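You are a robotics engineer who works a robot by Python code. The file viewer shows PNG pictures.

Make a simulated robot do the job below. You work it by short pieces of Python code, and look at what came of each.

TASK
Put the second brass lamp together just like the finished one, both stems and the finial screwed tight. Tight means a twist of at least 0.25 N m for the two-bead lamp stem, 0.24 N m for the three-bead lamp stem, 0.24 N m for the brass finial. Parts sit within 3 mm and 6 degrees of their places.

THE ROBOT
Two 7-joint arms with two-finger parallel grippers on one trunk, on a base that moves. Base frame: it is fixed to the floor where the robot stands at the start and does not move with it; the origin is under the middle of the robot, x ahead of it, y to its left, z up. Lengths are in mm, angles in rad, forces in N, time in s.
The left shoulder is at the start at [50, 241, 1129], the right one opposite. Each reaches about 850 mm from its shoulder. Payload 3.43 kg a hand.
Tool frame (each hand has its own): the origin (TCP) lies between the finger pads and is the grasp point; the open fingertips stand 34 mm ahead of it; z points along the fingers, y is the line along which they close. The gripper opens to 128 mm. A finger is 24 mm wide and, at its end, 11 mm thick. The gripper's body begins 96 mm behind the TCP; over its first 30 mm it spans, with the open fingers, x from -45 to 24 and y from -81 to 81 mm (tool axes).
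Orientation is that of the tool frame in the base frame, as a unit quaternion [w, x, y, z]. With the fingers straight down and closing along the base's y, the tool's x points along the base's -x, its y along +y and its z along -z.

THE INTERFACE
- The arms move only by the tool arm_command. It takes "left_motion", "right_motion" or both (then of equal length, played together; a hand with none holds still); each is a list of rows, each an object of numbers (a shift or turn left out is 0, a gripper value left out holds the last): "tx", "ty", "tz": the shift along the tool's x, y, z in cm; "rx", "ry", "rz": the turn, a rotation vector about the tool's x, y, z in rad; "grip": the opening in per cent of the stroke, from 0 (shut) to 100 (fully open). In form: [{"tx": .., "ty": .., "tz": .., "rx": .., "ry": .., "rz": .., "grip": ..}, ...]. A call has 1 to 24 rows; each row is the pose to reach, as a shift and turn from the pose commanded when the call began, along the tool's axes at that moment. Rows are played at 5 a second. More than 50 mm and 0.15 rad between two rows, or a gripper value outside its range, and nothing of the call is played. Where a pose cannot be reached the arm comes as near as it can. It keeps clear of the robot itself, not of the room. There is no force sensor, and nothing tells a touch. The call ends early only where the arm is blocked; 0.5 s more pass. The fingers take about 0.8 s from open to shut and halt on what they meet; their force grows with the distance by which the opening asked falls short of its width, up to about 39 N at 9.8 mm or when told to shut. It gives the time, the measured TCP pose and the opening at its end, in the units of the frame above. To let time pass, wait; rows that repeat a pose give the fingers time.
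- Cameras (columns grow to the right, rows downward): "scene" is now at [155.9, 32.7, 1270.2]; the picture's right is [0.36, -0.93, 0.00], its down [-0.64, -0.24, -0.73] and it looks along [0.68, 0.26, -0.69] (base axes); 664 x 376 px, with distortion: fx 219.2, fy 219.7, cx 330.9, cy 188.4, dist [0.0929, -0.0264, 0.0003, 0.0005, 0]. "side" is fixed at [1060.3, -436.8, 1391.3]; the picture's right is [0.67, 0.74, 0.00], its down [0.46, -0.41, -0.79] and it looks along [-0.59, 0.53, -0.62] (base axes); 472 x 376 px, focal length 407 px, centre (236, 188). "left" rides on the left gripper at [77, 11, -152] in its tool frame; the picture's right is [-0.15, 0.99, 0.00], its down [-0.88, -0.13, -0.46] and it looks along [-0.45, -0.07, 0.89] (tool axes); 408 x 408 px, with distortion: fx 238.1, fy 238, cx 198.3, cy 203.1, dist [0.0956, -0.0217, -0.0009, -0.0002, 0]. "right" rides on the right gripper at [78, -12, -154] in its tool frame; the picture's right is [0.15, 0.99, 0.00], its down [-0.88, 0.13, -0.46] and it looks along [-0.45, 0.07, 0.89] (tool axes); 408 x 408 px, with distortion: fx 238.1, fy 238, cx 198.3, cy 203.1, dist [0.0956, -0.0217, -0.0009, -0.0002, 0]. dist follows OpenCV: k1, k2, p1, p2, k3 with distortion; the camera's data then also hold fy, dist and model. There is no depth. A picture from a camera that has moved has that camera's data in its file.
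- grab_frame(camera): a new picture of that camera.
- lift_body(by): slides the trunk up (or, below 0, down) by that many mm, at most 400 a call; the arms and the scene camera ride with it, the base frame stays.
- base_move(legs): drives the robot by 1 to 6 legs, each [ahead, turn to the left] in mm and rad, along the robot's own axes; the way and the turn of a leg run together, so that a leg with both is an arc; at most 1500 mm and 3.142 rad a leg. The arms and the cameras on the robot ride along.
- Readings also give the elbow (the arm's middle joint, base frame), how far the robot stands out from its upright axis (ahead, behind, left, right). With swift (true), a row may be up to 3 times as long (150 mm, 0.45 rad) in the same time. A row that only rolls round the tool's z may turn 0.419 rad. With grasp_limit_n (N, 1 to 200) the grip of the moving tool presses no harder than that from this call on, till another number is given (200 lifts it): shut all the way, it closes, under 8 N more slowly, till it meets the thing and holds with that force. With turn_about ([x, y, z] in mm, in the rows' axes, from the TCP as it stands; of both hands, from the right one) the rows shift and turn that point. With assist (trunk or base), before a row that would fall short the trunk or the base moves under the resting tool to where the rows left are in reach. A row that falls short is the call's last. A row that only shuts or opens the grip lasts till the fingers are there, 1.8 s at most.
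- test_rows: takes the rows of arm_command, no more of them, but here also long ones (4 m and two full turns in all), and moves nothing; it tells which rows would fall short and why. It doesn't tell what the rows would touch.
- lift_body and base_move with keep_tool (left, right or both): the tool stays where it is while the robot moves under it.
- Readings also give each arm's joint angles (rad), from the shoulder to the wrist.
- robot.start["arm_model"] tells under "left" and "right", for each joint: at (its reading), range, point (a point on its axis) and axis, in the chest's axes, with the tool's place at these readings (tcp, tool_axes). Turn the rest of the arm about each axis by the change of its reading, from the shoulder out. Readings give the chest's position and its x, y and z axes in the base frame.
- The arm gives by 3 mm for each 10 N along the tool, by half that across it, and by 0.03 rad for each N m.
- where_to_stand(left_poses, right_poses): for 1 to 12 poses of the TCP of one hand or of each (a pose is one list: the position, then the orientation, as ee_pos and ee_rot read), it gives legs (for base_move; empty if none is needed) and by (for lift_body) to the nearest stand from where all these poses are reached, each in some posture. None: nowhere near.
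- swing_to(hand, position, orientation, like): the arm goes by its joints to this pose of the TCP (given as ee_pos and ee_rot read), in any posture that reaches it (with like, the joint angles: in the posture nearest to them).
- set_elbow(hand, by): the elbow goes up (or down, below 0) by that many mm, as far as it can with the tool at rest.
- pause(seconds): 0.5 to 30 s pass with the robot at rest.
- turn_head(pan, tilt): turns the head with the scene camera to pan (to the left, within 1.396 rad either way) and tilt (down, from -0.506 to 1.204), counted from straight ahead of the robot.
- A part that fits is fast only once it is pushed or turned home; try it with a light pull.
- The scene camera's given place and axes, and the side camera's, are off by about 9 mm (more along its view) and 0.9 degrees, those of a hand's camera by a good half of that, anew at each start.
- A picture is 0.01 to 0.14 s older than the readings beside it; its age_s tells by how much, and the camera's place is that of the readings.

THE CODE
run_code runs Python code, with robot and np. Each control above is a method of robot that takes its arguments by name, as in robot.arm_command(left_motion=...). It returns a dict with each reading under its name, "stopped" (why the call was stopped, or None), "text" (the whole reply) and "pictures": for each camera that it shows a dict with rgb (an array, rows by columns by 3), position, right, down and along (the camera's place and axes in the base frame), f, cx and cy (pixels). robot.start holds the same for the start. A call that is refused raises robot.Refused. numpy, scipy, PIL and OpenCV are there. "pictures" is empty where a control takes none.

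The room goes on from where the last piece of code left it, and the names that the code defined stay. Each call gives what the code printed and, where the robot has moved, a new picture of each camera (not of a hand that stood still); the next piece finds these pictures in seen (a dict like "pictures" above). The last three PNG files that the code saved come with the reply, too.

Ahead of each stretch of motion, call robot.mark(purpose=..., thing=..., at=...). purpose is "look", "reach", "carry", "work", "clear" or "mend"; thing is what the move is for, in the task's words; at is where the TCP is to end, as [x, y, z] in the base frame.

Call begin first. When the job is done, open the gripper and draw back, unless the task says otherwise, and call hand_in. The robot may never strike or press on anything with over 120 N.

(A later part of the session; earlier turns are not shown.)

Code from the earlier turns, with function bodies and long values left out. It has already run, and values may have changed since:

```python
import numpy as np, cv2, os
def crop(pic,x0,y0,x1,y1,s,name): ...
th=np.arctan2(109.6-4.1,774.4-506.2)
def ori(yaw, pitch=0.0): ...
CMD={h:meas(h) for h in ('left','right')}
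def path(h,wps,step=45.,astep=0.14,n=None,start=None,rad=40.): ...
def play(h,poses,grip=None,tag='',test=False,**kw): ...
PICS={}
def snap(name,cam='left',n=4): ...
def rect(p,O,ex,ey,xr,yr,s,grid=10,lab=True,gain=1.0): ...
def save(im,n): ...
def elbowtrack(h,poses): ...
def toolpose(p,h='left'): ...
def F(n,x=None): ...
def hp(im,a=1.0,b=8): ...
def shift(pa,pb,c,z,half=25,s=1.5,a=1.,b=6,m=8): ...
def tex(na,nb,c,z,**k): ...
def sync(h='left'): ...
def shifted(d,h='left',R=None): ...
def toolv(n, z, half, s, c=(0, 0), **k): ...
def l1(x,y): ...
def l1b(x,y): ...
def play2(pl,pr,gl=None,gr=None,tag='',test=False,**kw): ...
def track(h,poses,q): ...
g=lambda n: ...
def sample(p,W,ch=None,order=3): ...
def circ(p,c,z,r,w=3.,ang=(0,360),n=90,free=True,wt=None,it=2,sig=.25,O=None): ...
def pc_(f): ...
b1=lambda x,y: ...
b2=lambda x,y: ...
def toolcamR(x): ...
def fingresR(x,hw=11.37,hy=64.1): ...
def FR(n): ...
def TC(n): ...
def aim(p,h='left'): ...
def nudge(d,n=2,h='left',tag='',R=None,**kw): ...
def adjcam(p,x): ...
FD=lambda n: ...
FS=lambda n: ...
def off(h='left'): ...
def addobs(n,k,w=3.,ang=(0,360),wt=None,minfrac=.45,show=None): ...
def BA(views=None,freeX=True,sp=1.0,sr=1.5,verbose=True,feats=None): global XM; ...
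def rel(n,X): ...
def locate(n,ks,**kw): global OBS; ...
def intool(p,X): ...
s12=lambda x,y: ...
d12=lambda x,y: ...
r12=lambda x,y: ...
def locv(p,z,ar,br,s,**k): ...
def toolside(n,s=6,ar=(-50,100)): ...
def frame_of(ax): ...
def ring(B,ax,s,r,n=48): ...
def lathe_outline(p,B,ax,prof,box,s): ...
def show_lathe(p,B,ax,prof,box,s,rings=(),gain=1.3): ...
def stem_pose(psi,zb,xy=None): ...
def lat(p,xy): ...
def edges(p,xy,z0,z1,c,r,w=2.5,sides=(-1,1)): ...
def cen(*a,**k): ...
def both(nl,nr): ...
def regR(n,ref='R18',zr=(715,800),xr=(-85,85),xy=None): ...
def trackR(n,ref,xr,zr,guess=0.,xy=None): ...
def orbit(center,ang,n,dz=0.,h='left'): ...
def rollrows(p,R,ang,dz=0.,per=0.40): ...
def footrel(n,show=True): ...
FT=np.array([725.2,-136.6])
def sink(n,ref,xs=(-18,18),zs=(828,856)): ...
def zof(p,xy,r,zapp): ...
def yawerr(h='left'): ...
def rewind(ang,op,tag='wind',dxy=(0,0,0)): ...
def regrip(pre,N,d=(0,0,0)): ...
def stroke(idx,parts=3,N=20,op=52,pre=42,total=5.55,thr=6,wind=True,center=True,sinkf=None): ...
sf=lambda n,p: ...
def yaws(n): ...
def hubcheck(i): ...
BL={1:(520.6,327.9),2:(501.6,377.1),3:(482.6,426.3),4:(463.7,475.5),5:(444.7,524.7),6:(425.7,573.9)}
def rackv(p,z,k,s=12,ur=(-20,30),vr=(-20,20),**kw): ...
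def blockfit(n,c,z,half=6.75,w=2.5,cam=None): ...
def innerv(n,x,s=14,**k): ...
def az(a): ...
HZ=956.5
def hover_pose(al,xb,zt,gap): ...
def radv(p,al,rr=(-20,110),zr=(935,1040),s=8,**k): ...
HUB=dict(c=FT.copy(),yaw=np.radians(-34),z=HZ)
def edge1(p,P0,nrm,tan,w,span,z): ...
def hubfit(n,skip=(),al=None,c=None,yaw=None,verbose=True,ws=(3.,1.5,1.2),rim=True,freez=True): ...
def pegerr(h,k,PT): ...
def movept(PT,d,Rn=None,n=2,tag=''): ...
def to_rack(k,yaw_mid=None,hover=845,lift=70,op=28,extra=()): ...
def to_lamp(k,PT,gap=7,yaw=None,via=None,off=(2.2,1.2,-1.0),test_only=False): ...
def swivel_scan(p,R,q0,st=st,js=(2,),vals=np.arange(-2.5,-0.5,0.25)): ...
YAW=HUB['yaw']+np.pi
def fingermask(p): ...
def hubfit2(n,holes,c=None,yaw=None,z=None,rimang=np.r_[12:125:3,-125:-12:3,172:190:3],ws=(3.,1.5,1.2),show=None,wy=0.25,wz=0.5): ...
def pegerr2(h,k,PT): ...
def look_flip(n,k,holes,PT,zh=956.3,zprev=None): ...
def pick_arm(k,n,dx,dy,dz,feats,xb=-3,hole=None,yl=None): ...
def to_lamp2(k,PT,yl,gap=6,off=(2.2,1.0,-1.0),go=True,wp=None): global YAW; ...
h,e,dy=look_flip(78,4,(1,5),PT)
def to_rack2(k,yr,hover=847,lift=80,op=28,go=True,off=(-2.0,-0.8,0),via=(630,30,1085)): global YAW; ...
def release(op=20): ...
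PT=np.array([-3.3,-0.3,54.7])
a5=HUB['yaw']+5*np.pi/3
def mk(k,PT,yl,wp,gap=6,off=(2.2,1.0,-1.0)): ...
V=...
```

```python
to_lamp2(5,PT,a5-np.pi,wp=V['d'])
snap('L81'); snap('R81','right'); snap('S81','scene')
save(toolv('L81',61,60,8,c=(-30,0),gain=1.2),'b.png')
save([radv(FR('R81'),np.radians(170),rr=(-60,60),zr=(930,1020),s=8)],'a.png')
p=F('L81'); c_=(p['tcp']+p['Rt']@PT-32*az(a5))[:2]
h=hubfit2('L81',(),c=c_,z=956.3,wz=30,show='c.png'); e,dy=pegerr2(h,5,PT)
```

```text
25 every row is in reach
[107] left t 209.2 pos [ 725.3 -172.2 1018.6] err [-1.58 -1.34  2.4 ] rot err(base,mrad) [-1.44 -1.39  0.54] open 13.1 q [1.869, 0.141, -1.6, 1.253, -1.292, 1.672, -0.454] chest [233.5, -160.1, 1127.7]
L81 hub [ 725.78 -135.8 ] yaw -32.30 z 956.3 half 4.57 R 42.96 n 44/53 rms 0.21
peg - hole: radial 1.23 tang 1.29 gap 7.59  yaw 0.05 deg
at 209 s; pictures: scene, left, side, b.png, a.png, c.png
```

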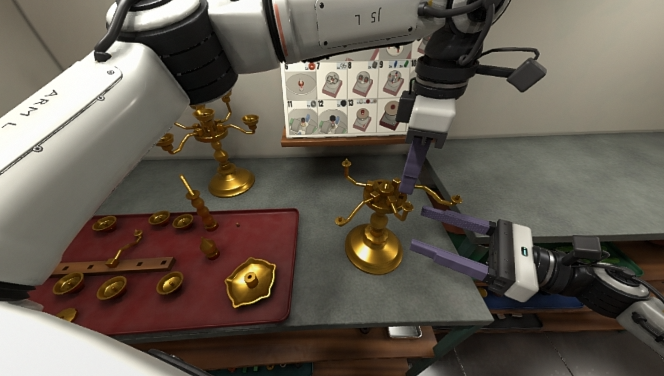

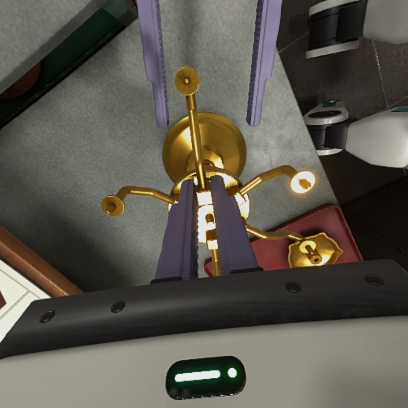

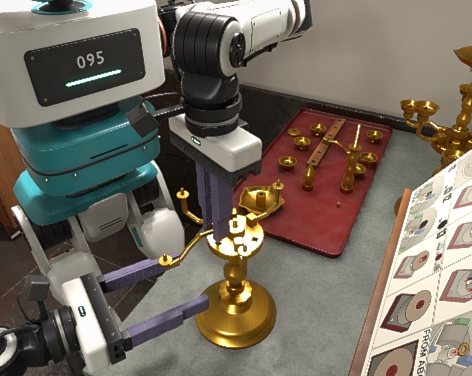

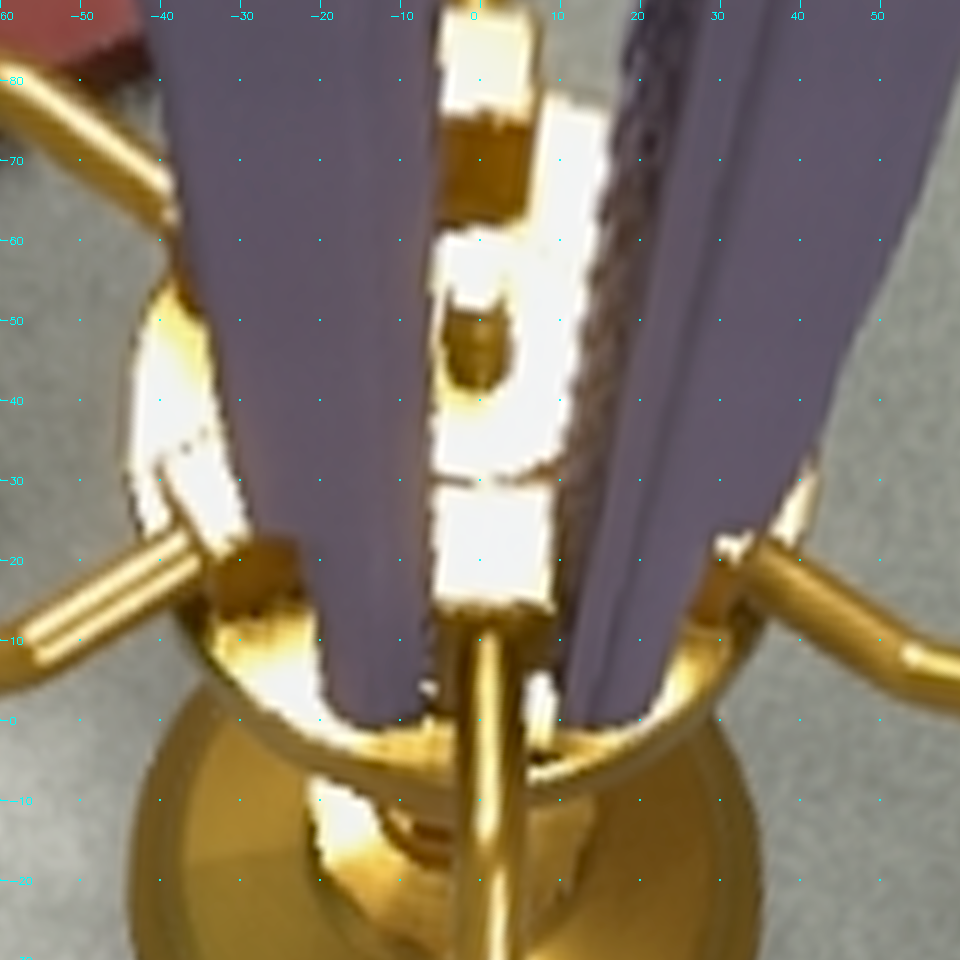

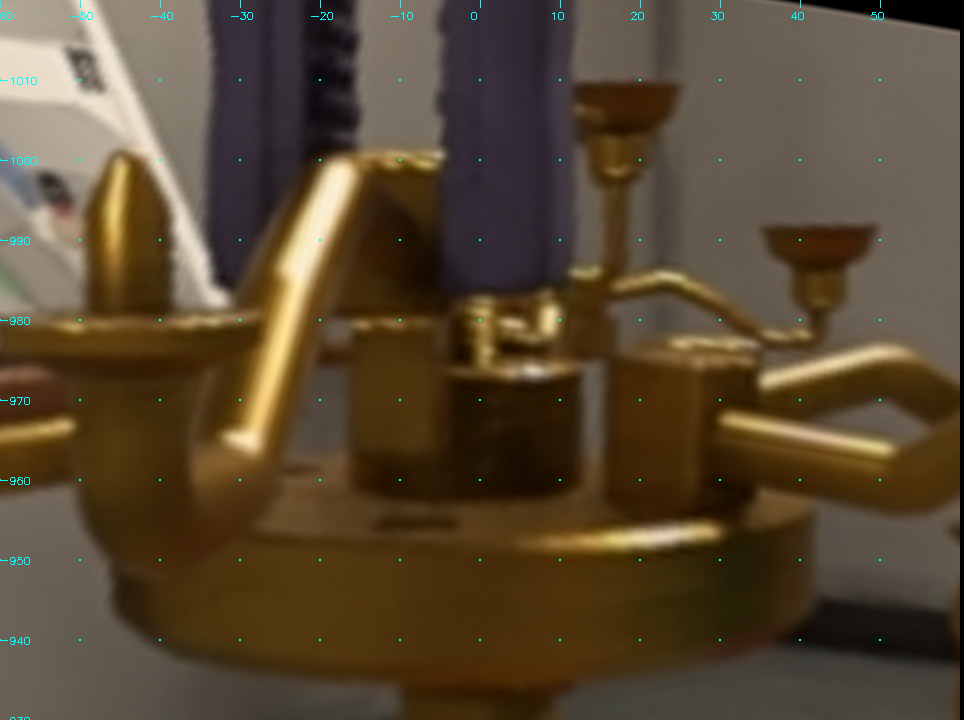

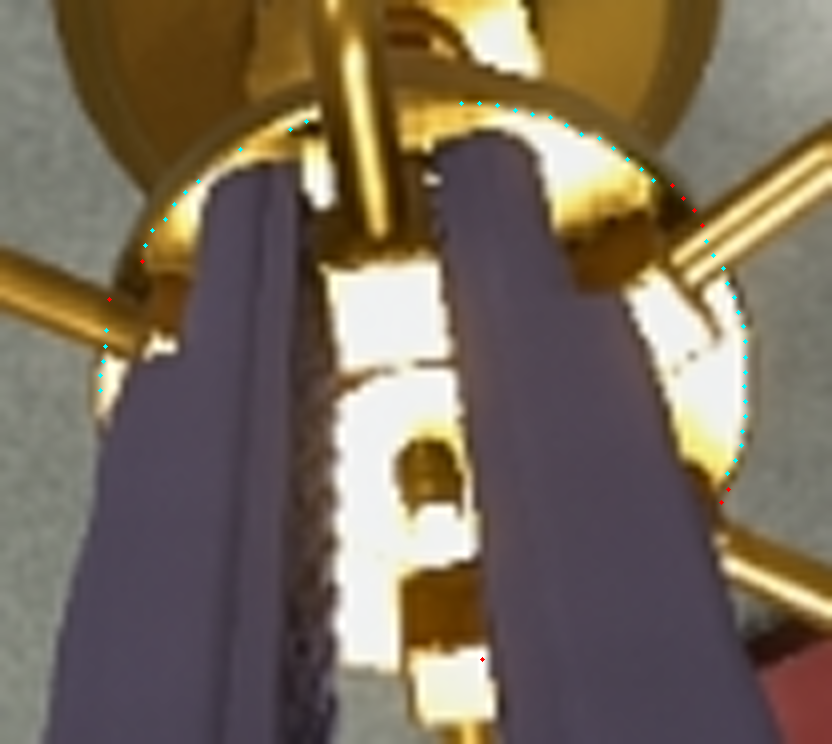

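```python
t_=az(a5+np.pi/2)
movept(PT,-0.9*az(a5)-1.0*t_+[0,0,-5.2],n=2,tag='align')
def look5(n):
    snap('L%d'%n); snap('R%d'%n,'right')
    p=F('L%d'%n); c_=(p['tcp']+p['Rt']@PT-32*az(a5))[:2]
    h=hubfit2('L%d'%n,(),c=c_,z=956.3,wz=30); e,dy=pegerr2(h,5,PT)
    save([rect(FR('R%d'%n),np.r_[FT,0]+32*az(a5),az(a5+np.pi/2),[0,0,1],(-45,45),(940,1005),12,gain=1.4)],'a.png')
    return h,e,dy
h,e,dy=look5(82)
```

```text
[108] left t 209.9 pos [ 724.3 -172.2 1014.5] err [-1.62 -2.28  3.5 ] rot err(base,mrad) [-2.83  0.06  0.54] open 13.1 q [1.862, 0.147, -1.606, 1.267, -1.297, 1.663, -0.447] chest [233.5, -160.0, 1127.7]
L82 hub [ 725.74 -136.  ] yaw -32.30 z 956.3 half 4.57 R 43.17 n 45/52 rms 0.23
peg - hole: radial 1.09 tang 0.30 gap 3.49  yaw 0.05 deg
at 210 s; pictures: scene, left, side, a.png
```

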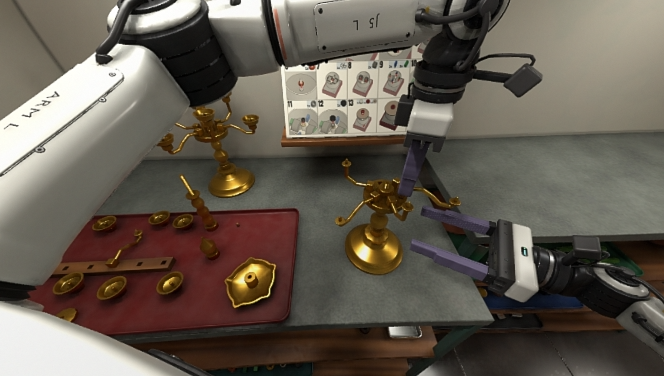

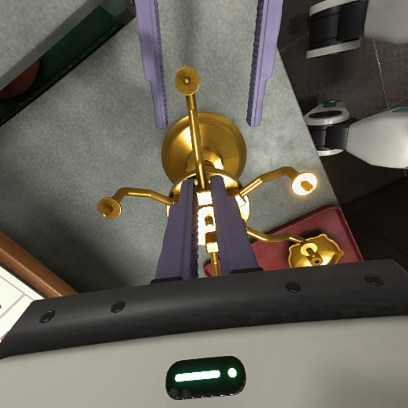

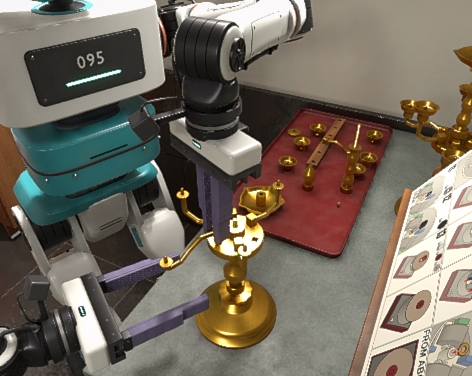

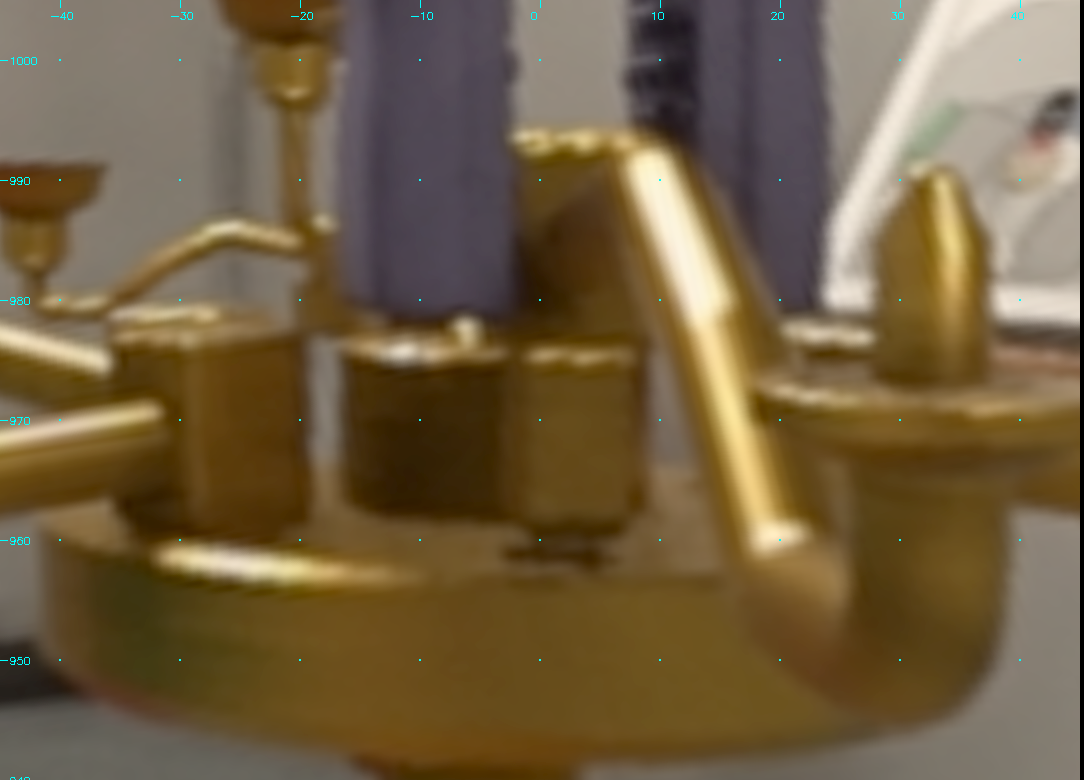

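```python
movept(PT,-0.7*az(a5)-0.7*t_+[0,0,-2.0],n=1,tag='align')
h,e,dy=look5(83)
```

```text
[109] left t 210.5 pos [ 724.8 -171.5 1012. ] err [-0.45 -2.31  3.  ] rot err(base,mrad) [-2.83  0.06  0.54] open 13.1 q [1.859, 0.15, -1.606, 1.272, -1.299, 1.66, -0.445] chest [233.5, -160.1, 1127.7]
L83 hub [ 726.5 -136.2] yaw -32.30 z 956.3 half 4.57 R 43.15 n 43/47 rms 0.21
peg - hole: radial 0.19 tang -0.01 gap 0.99  yaw 0.07 deg
at 211 s; pictures: scene, side, a.png
```

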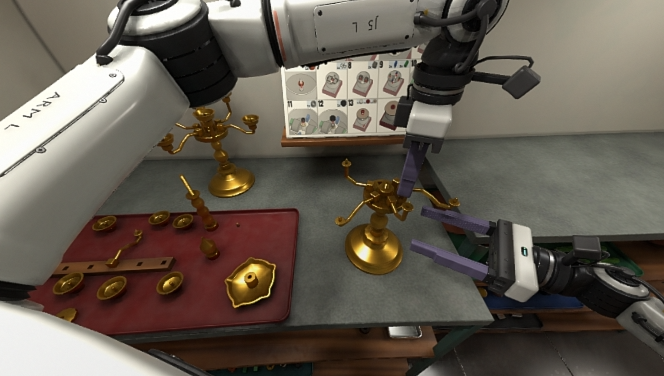

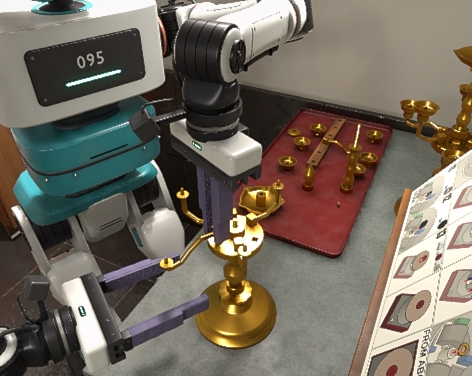

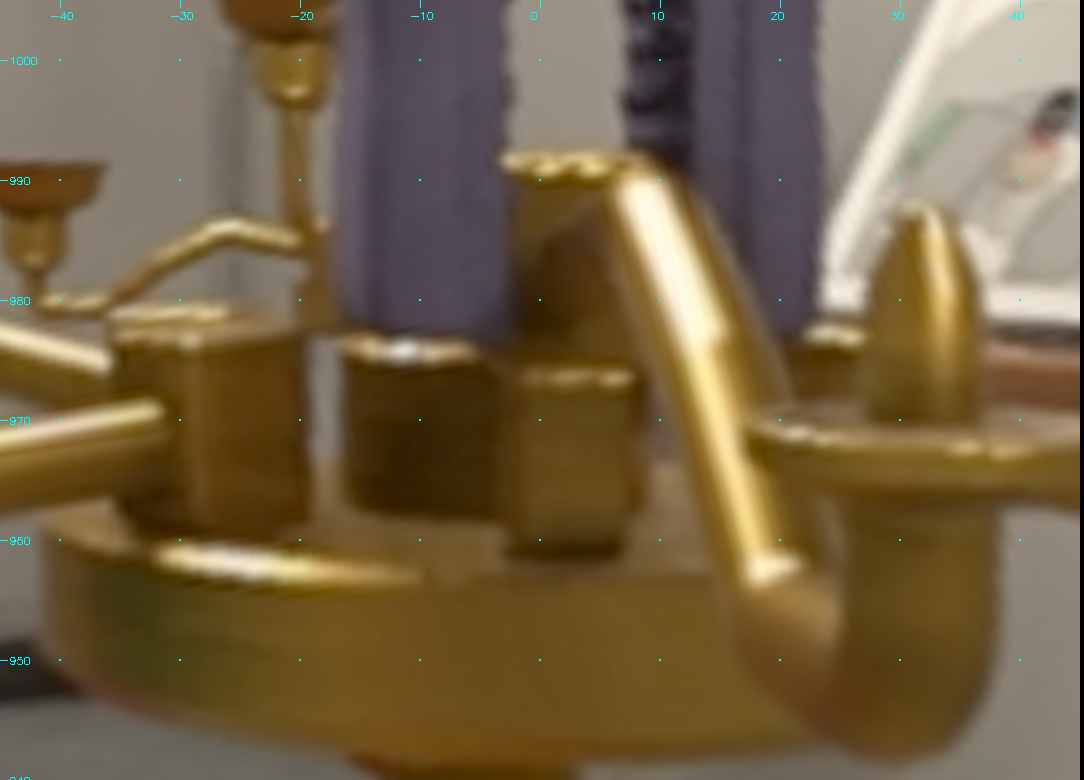

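```python
c0,Rc=CMD['left']; d=-0.2*az(a5)-0.3*t_
play('left',[(c0+d+[0,0,-2.5],Rc),(c0+d+[0,0,-6.5],Rc)],tag='enter')
h,e,dy=look5(84)
```

```text
[110] left t 211.3 pos [ 722.7 -171.3 1004.7] err [-2.26 -2.32  2.2 ] rot err(base,mrad) [-7.1  -1.27  0.54] open 13.1 q [1.848, 0.161, -1.611, 1.297, -1.307, 1.642, -0.433] chest [233.5, -160.3, 1127.7]
L84 hub [ 725.4  -136.51] yaw -32.30 z 956.3 half 4.57 R 43.00 n 36/42 rms 0.23
peg - hole: radial -0.01 tang -0.92 gap -6.32  yaw 0.09 deg
at 211 s; pictures: scene, left, side, a.png
```

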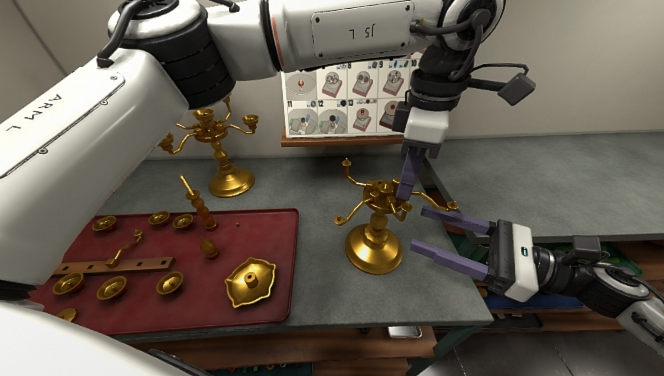

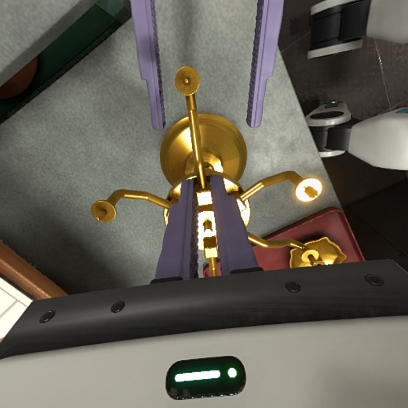

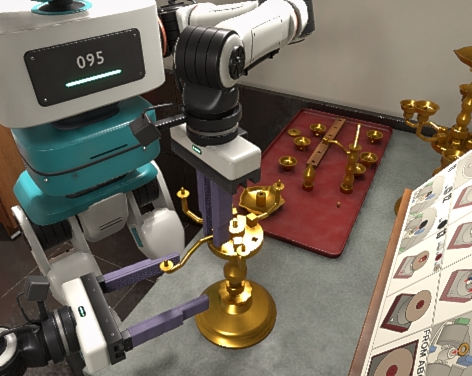

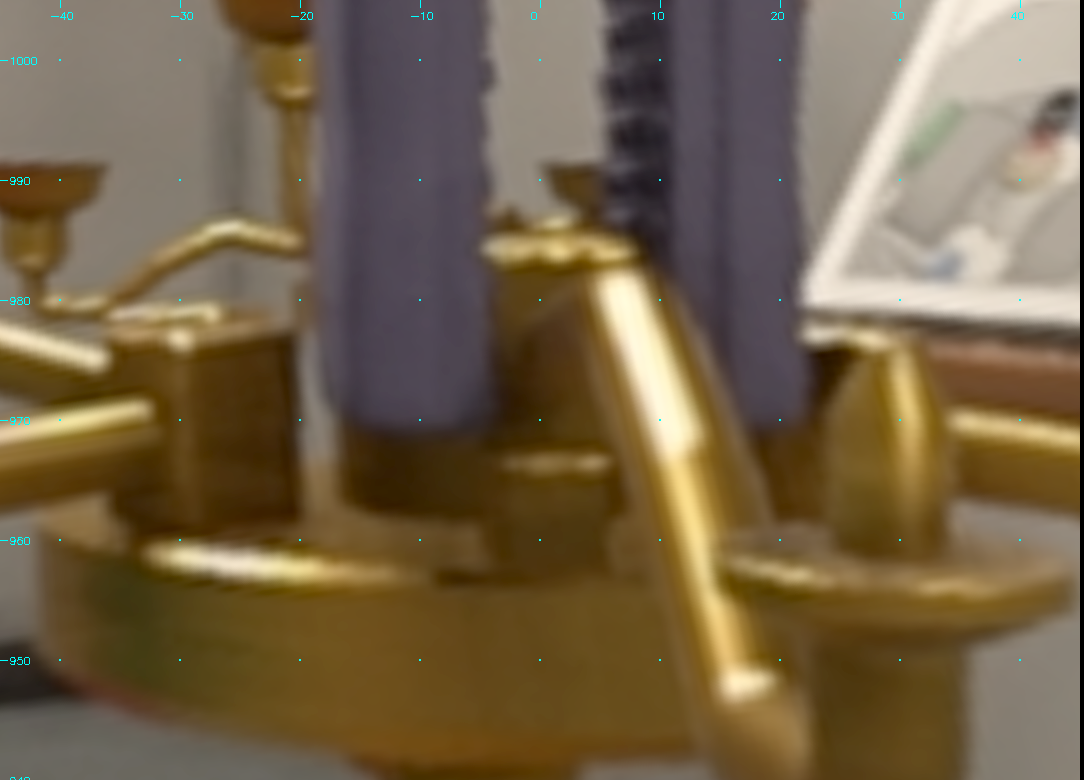

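```python
c0,Rc=CMD['left']; d=0.4*t_
play('left',[(c0+d+[0,0,-4],Rc),(c0+d+[0,0,-8],Rc),(c0+d+[0,0,-10.7],Rc)],tag='seat')
h,e,dy=look5(85)
```

```text
[111] left t 212.1 pos [ 724.  -170.5  994.9] err [-1.36 -1.5   3.1 ] rot err(base,mrad) [-5.66  0.11 -0.9 ] open 13.1 q [1.834, 0.161, -1.618, 1.302, -1.316, 1.63, -0.433] chest [233.2, -160.0, 1127.8]
L85 hub [ 726.63 -136.19] yaw -32.30 z 956.3 half 4.57 R 43.00 n 38/46 rms 0.21
peg - hole: radial -0.58 tang -0.92 gap -16.12  yaw 0.01 deg
at 212 s; pictures: scene, left, side, a.png
```

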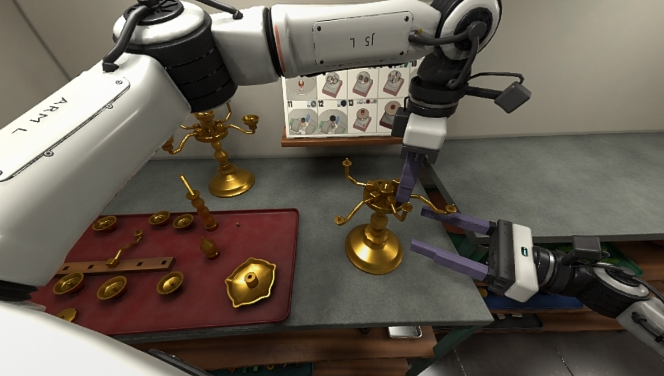

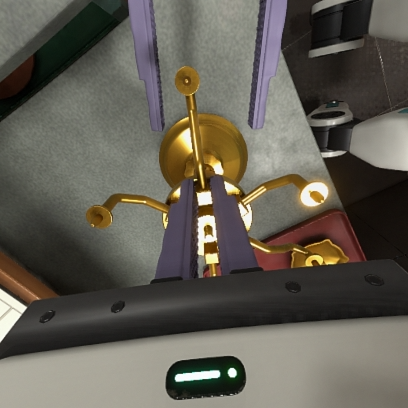

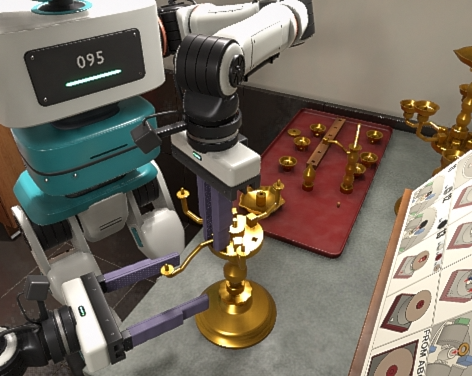

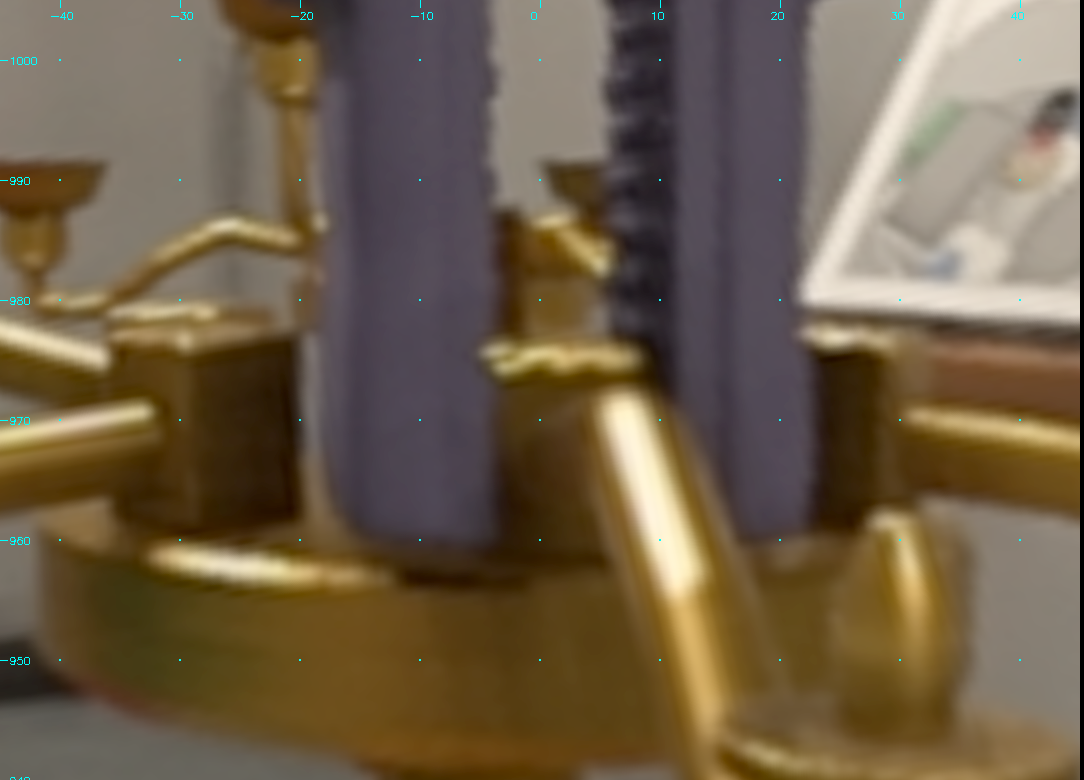

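```python
ps=to_rack2(3,th,go=False,lift=85,off=(0.5,0,0))
release(19)
to_rack2(3,th,lift=85,op=26,off=(0.5,0,0))
snap('L86'); snap('R86','right'); snap('S86','scene')
save([radv(FR('R86'),np.radians(170),rr=(-100,125),zr=(920,1030),s=6)],'a.png')
p=locate('L86',['cB','cC']); b=intool(p,[*BL[3],794.5]); print(b); print(blockfit('L86',b[:2],b[2]))
save(toolv('L86',b[2],30,10),'b.png')
```

```text
20 every row is in reach
[112] left t 213.0 pos [ 723.  -170.3  996.2] err [-2.36 -1.3   0.9 ] rot err(base,mrad) [-5.66  0.11  0.54] open 19.1 q [1.836, 0.161, -1.618, 1.304, -1.316, 1.632, -0.431] chest [233.4, -160.0, 1127.7]
20 every row is in reach
[113] left t 217.3 pos [484.6 424.4 845.4] err [-1.71 -1.94 -1.6 ] rot err(base,mrad) [ 1.22  4.3  -4.69] open 26.0 q [1.789, 2.011, -1.85, 1.848, -1.682, 1.522, -2.883] chest [234.0, -159.3, 1129.6]
L86 cB (441.57, 366.49) z 790.1 r 24.14 n 60/60 rms 0.13 
L86 cC (422.01, 461.80) z 790.1 r 24.03 n 60/60 rms 0.10 
L86 adj [ 1.36  1.61  0.02  0.78  0.1  -0.37] tcp [485.96 426.01 845.42]
[ 2.82  0.2  50.93]
{'x+': np.float64(8.613156106046988), 'x-': np.float64(-4.585085845351005), 'y+': np.float64(7.207774501814786), 'y-': np.float64(-5.640163656994975)}
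at 217 s; pictures: scene, left, side, a.png, b.png
```

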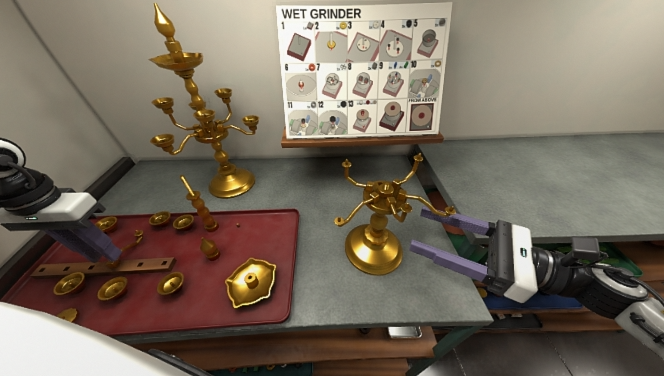

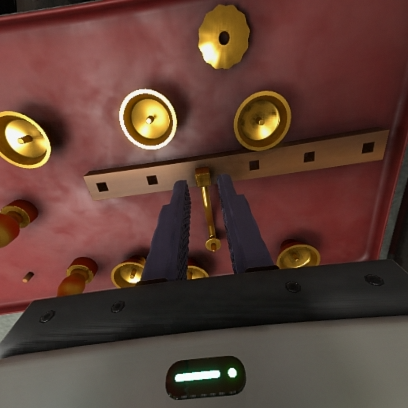

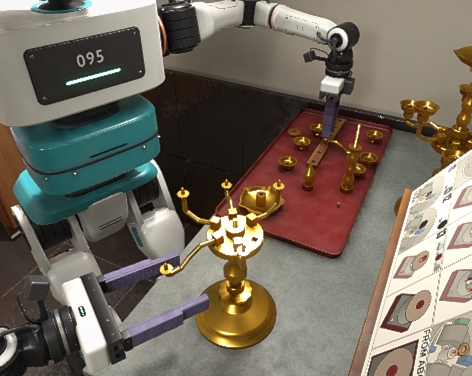

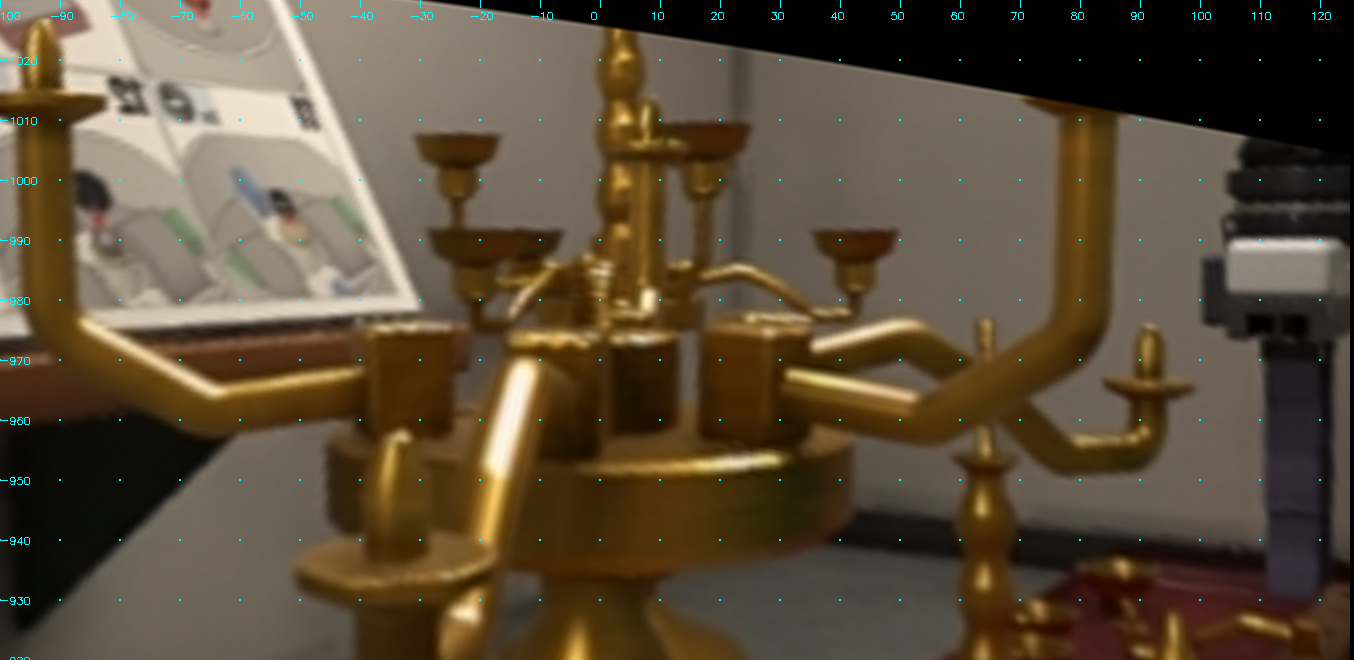

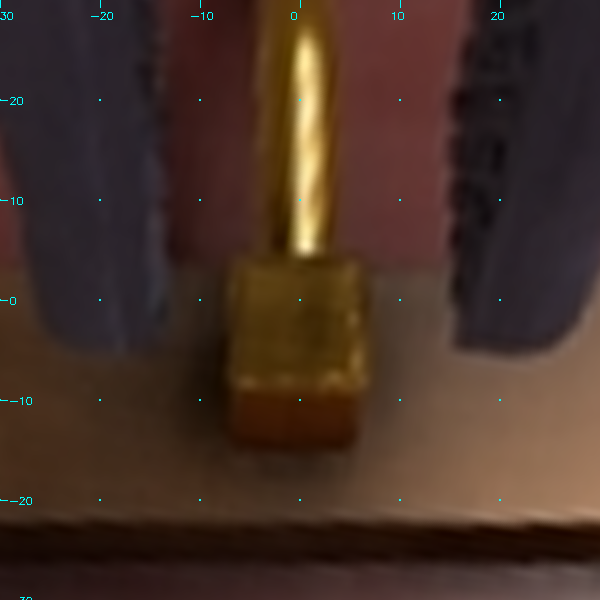

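```python
b=pick_arm(3,87,-1.2,0.3,29.5,['cB','cC'],xb=3.0,hole=1)
crop(PICS['L87g'],150,150,270,300,5,'b.png');crop(PICS['L87l'],150,150,270,300,5,'c.png')
```

```text
[114] left t 218.1 pos [488.1 425.4 817.8] err [ 0.78 -1.66  0.3 ] rot err(base,mrad) [ 5.15  5.05 -2.72] open 26.0 q [1.77, 1.991, -1.922, 1.827, -1.695, 1.431, -2.876] chest [234.2, -159.0, 1127.0]
L87 cB (443.03, 367.63) z 790.1 r 24.17 n 60/60 rms 0.09 
L87 cC (423.40, 463.25) z 790.1 r 24.13 n 60/60 rms 0.08 
L87 adj [ 0.02  0.39 -0.57  0.47  0.19 -0.44] tcp [488.12 425.79 817.23]
block [ 4.91  1.22 22.75] 4.263086737677813 1.0911186893034714
[115] left t 219.0 pos [487.4 427.7 818.1] err [ 1.7 -0.   0.6] rot err(base,mrad) [ 5.52  3.08 -2.72] open 13.0 q [1.768, 1.998, -1.915, 1.831, -1.696, 1.435, -2.88] chest [234.2, -159.0, 1127.0]
L87g cB (443.74, 369.48) z 790.1 r 24.07 n 60/60 rms 0.11 
L87g cC (424.16, 464.68) z 790.1 r 24.01 n 60/60 rms 0.10 
L87g adj [-0.83 -1.32  0.24  0.49  0.3  -0.61] tcp [486.57 426.38 818.34]
[ 3.7   0.11 23.85] {'x+': np.float64(9.376732932896992), 'x-': np.float64(-2.9049686434064608), 'y+': np.float64(5.701769109687944), 'y-': np.float64(-7.334280129601103)}
[116] left t 220.7 pos [485.3 427.1 851.2] err [-0.4 -0.6  1.7] rot err(base,mrad) [ 5.15  5.05 -2.72] open 13.0 q [1.766, 2.011, -1.796, 1.854, -1.667, 1.55, -2.883] chest [233.5, -160.6, 1122.6]
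{'x+': np.float64(9.075285536152645), 'x-': np.float64(-2.9781191152764315), 'y+': np.float64(6.269963849362123), 'y-': np.float64(-8.786598229031764)}
at 221 s; pictures: scene, left, side, a.png, b.png, c.png
```

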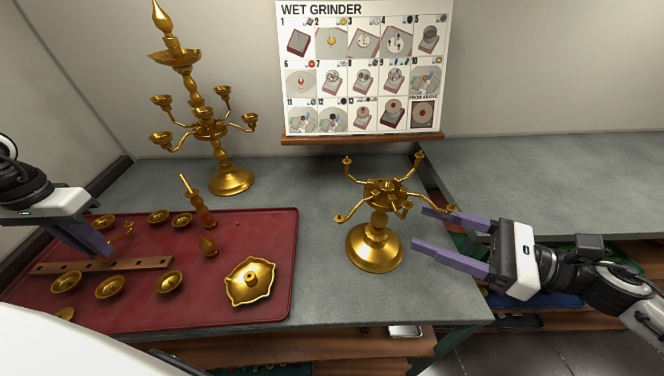

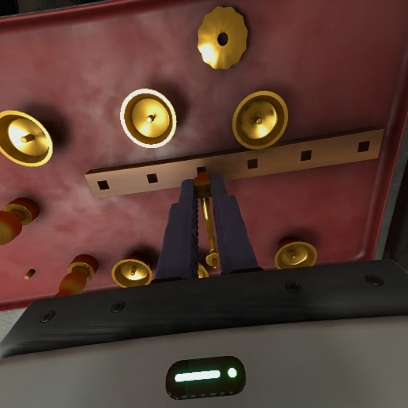

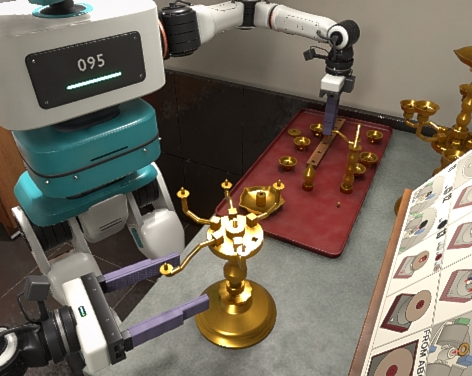

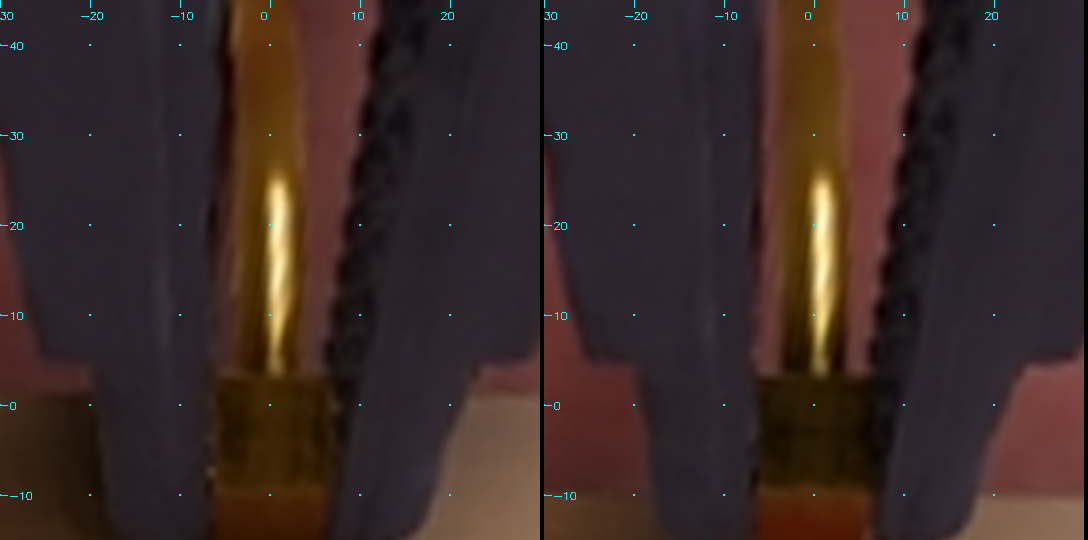

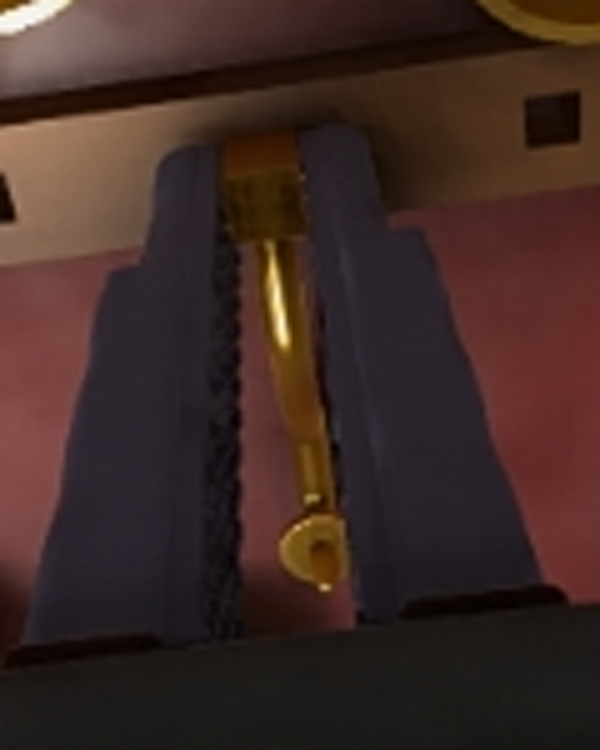

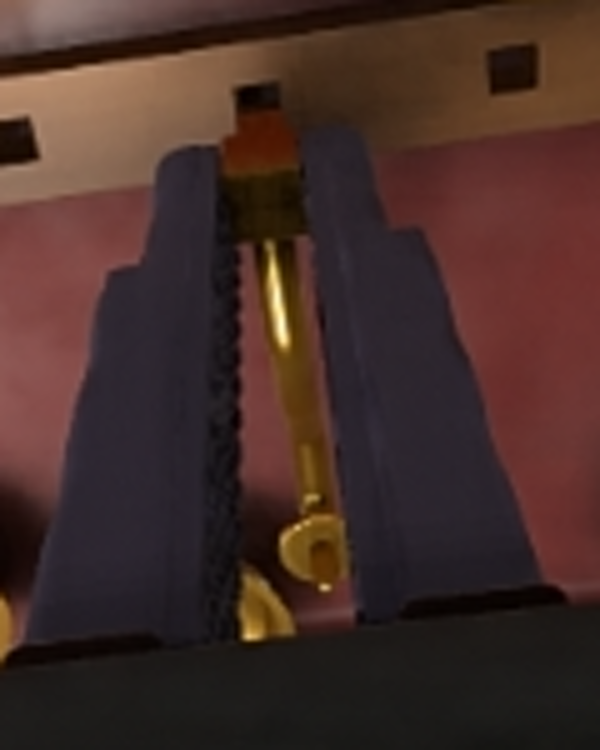

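```python
PT=np.array([4.2,-0.3,56.9]); HUB['c']=np.array([726.2,-136.4]); HUB['yaw']=np.radians(-32.2)
a1=HUB['yaw']+np.pi/3
wp=lambda f,t,c0:[(c0+[0,-15,50],f(0.3)),([495,300,950],f(0.6)),([590,90,1030],f(0.9)),([670,-25,1100],f(1)),(t+[-6,6,78],f(1))]
to_lamp2(1,PT,a1,wp=wp)
snap('L88'); snap('R88','right'); snap('S88','scene')
save(toolv('L88',63,60,8,c=(30,0),gain=1.2),'b.png')
p=F('L88'); c_=(p['tcp']+p['Rt']@PT-32*az(a1))[:2]
h=hubfit2('L88',(),c=c_,z=956.3,wz=30,rimang=np.r_[-140:141:3],show='c.png'); e,dy=pegerr2(h,1,PT)
```

```text
21 every row is in reach
[117] left t 225.2 pos [ 758.3 -120.1 1020.7] err [-1.98 -1.85  2.3 ] rot err(base,mrad) [-1.46 -2.42 -4.46] open 13.0 q [1.895, 0.241, -1.653, 1.222, -1.274, 1.67, -1.644] chest [233.4, -160.7, 1122.6]
L88 hub [ 728.37 -136.57] yaw -32.20 z 956.3 half 4.57 R 43.33 n 65/77 rms 0.23
peg - hole: radial -2.00 tang 0.14 gap 7.50  yaw -0.30 deg
at 225 s; pictures: scene, left, side, b.png, c.png
```

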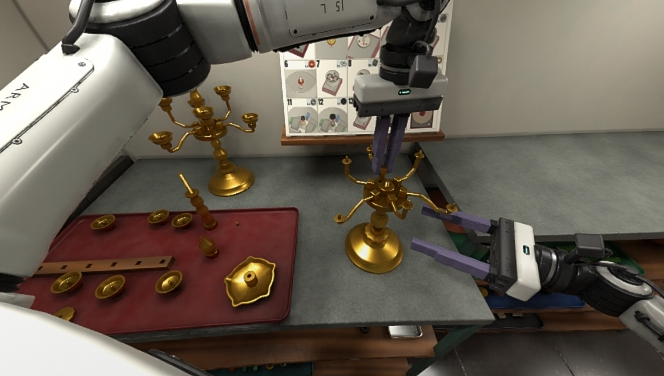

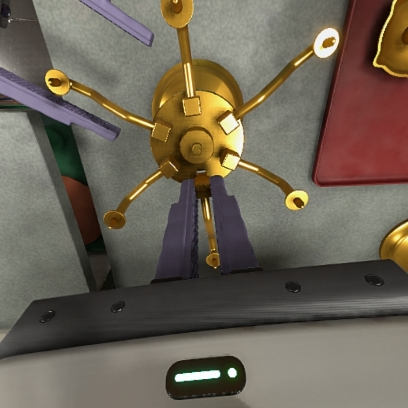

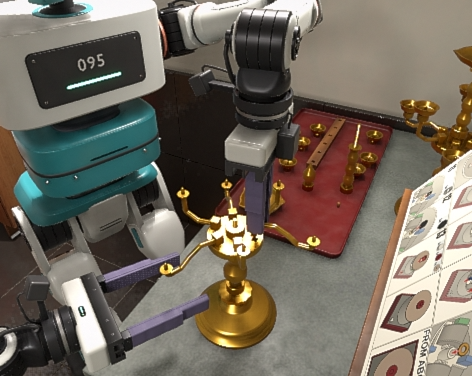

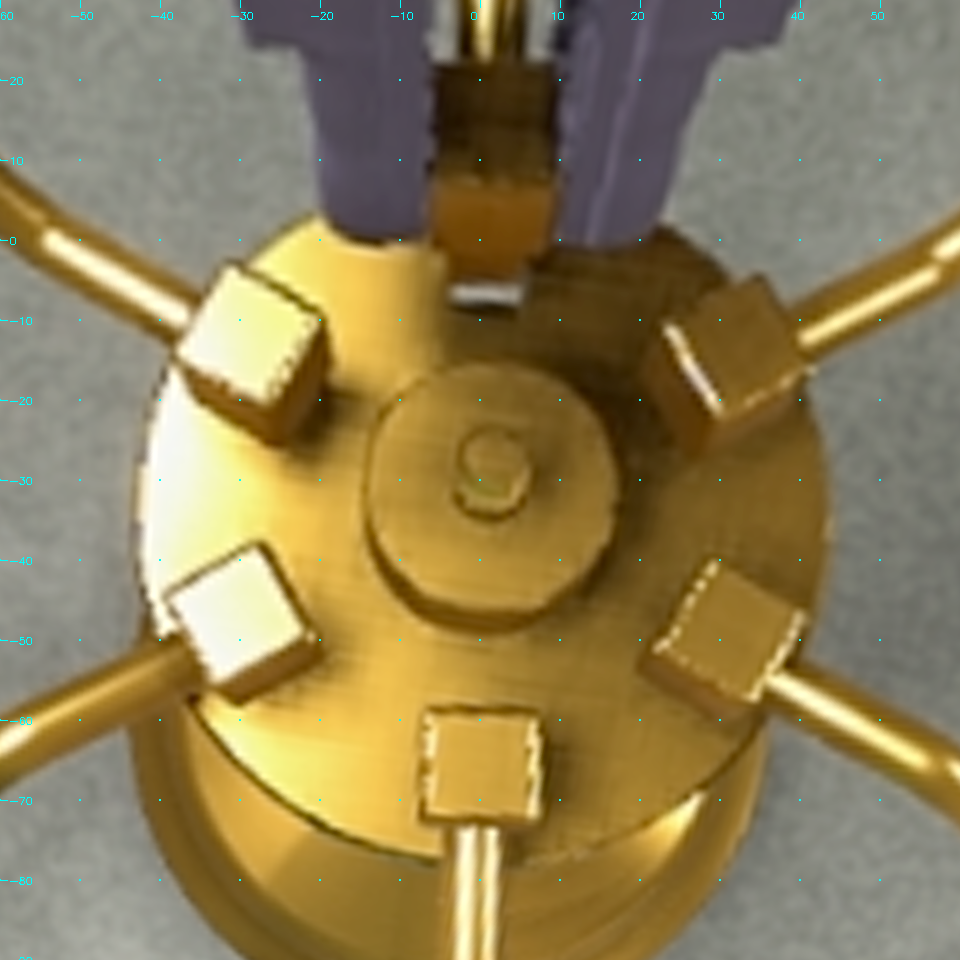

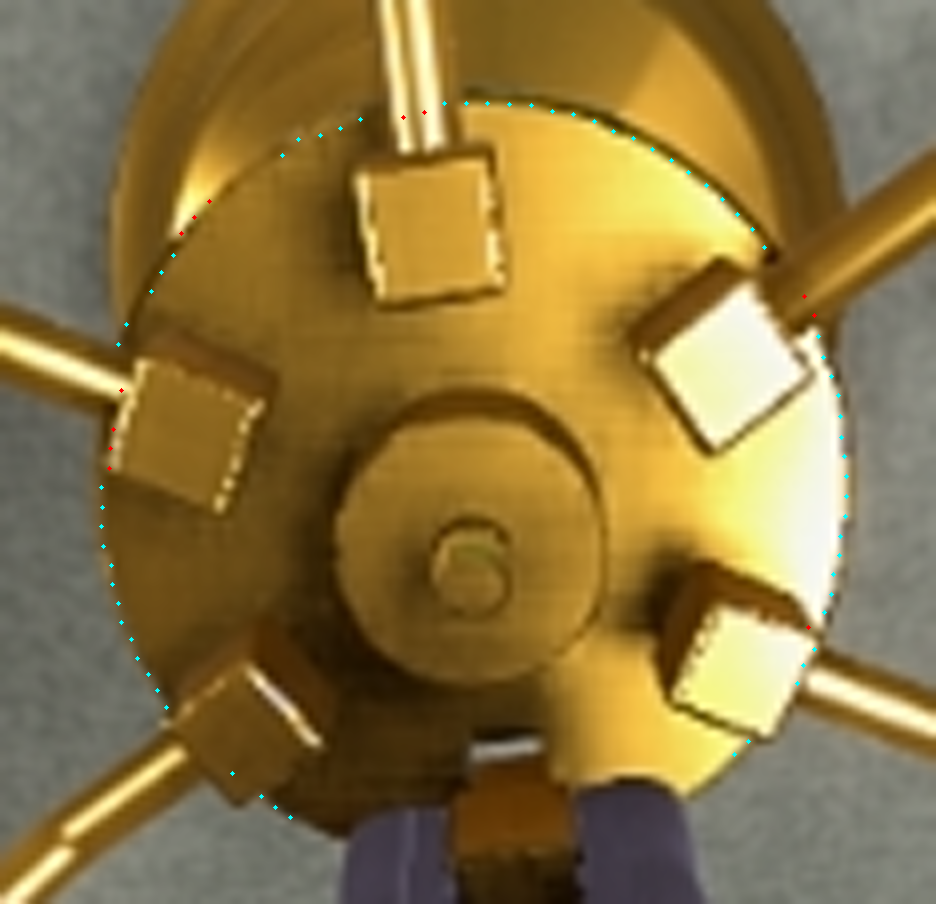

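```python
t_=az(a1+np.pi/2)
movept(PT,1.4*az(a1)+[0,0,-5.2],n=2,tag='align')
def look1(n):
    snap('L%d'%n); snap('R%d'%n,'right')
    p=F('L%d'%n); c_=(p['tcp']+p['Rt']@PT-32*az(a1))[:2]
    h=hubfit2('L%d'%n,(),c=c_,z=956.3,wz=30,rimang=np.r_[-140:141:3]); e,dy=pegerr2(h,1,PT)
    save(toolv('L%d'%n,PT[2]+e[2],20,16,c=(5,0),gain=1.4),'b.png')
    save([radv(FR('R%d'%n),np.radians(170),rr=(-60,60),zr=(935,1010),s=8)],'a.png')
    return h,e,dy
h,e,dy=look1(89)
```

```text
[118] left t 226.0 pos [ 758.9 -117.2 1014.2] err [-2.62  0.4   1.  ] rot err(base,mrad) [-1.46 -2.42 -4.46] open 13.0 q [1.887, 0.244, -1.656, 1.222, -1.279, 1.663, -1.648] chest [233.4, -160.8, 1122.6]
L89 hub [ 726.67 -135.54] yaw -32.20 z 956.3 half 4.57 R 43.04 n 66/83 rms 0.24
peg - hole: radial 0.90 tang 0.69 gap 1.00  yaw -0.30 deg
at 226 s; pictures: scene, left, side, b.png, a.png
```

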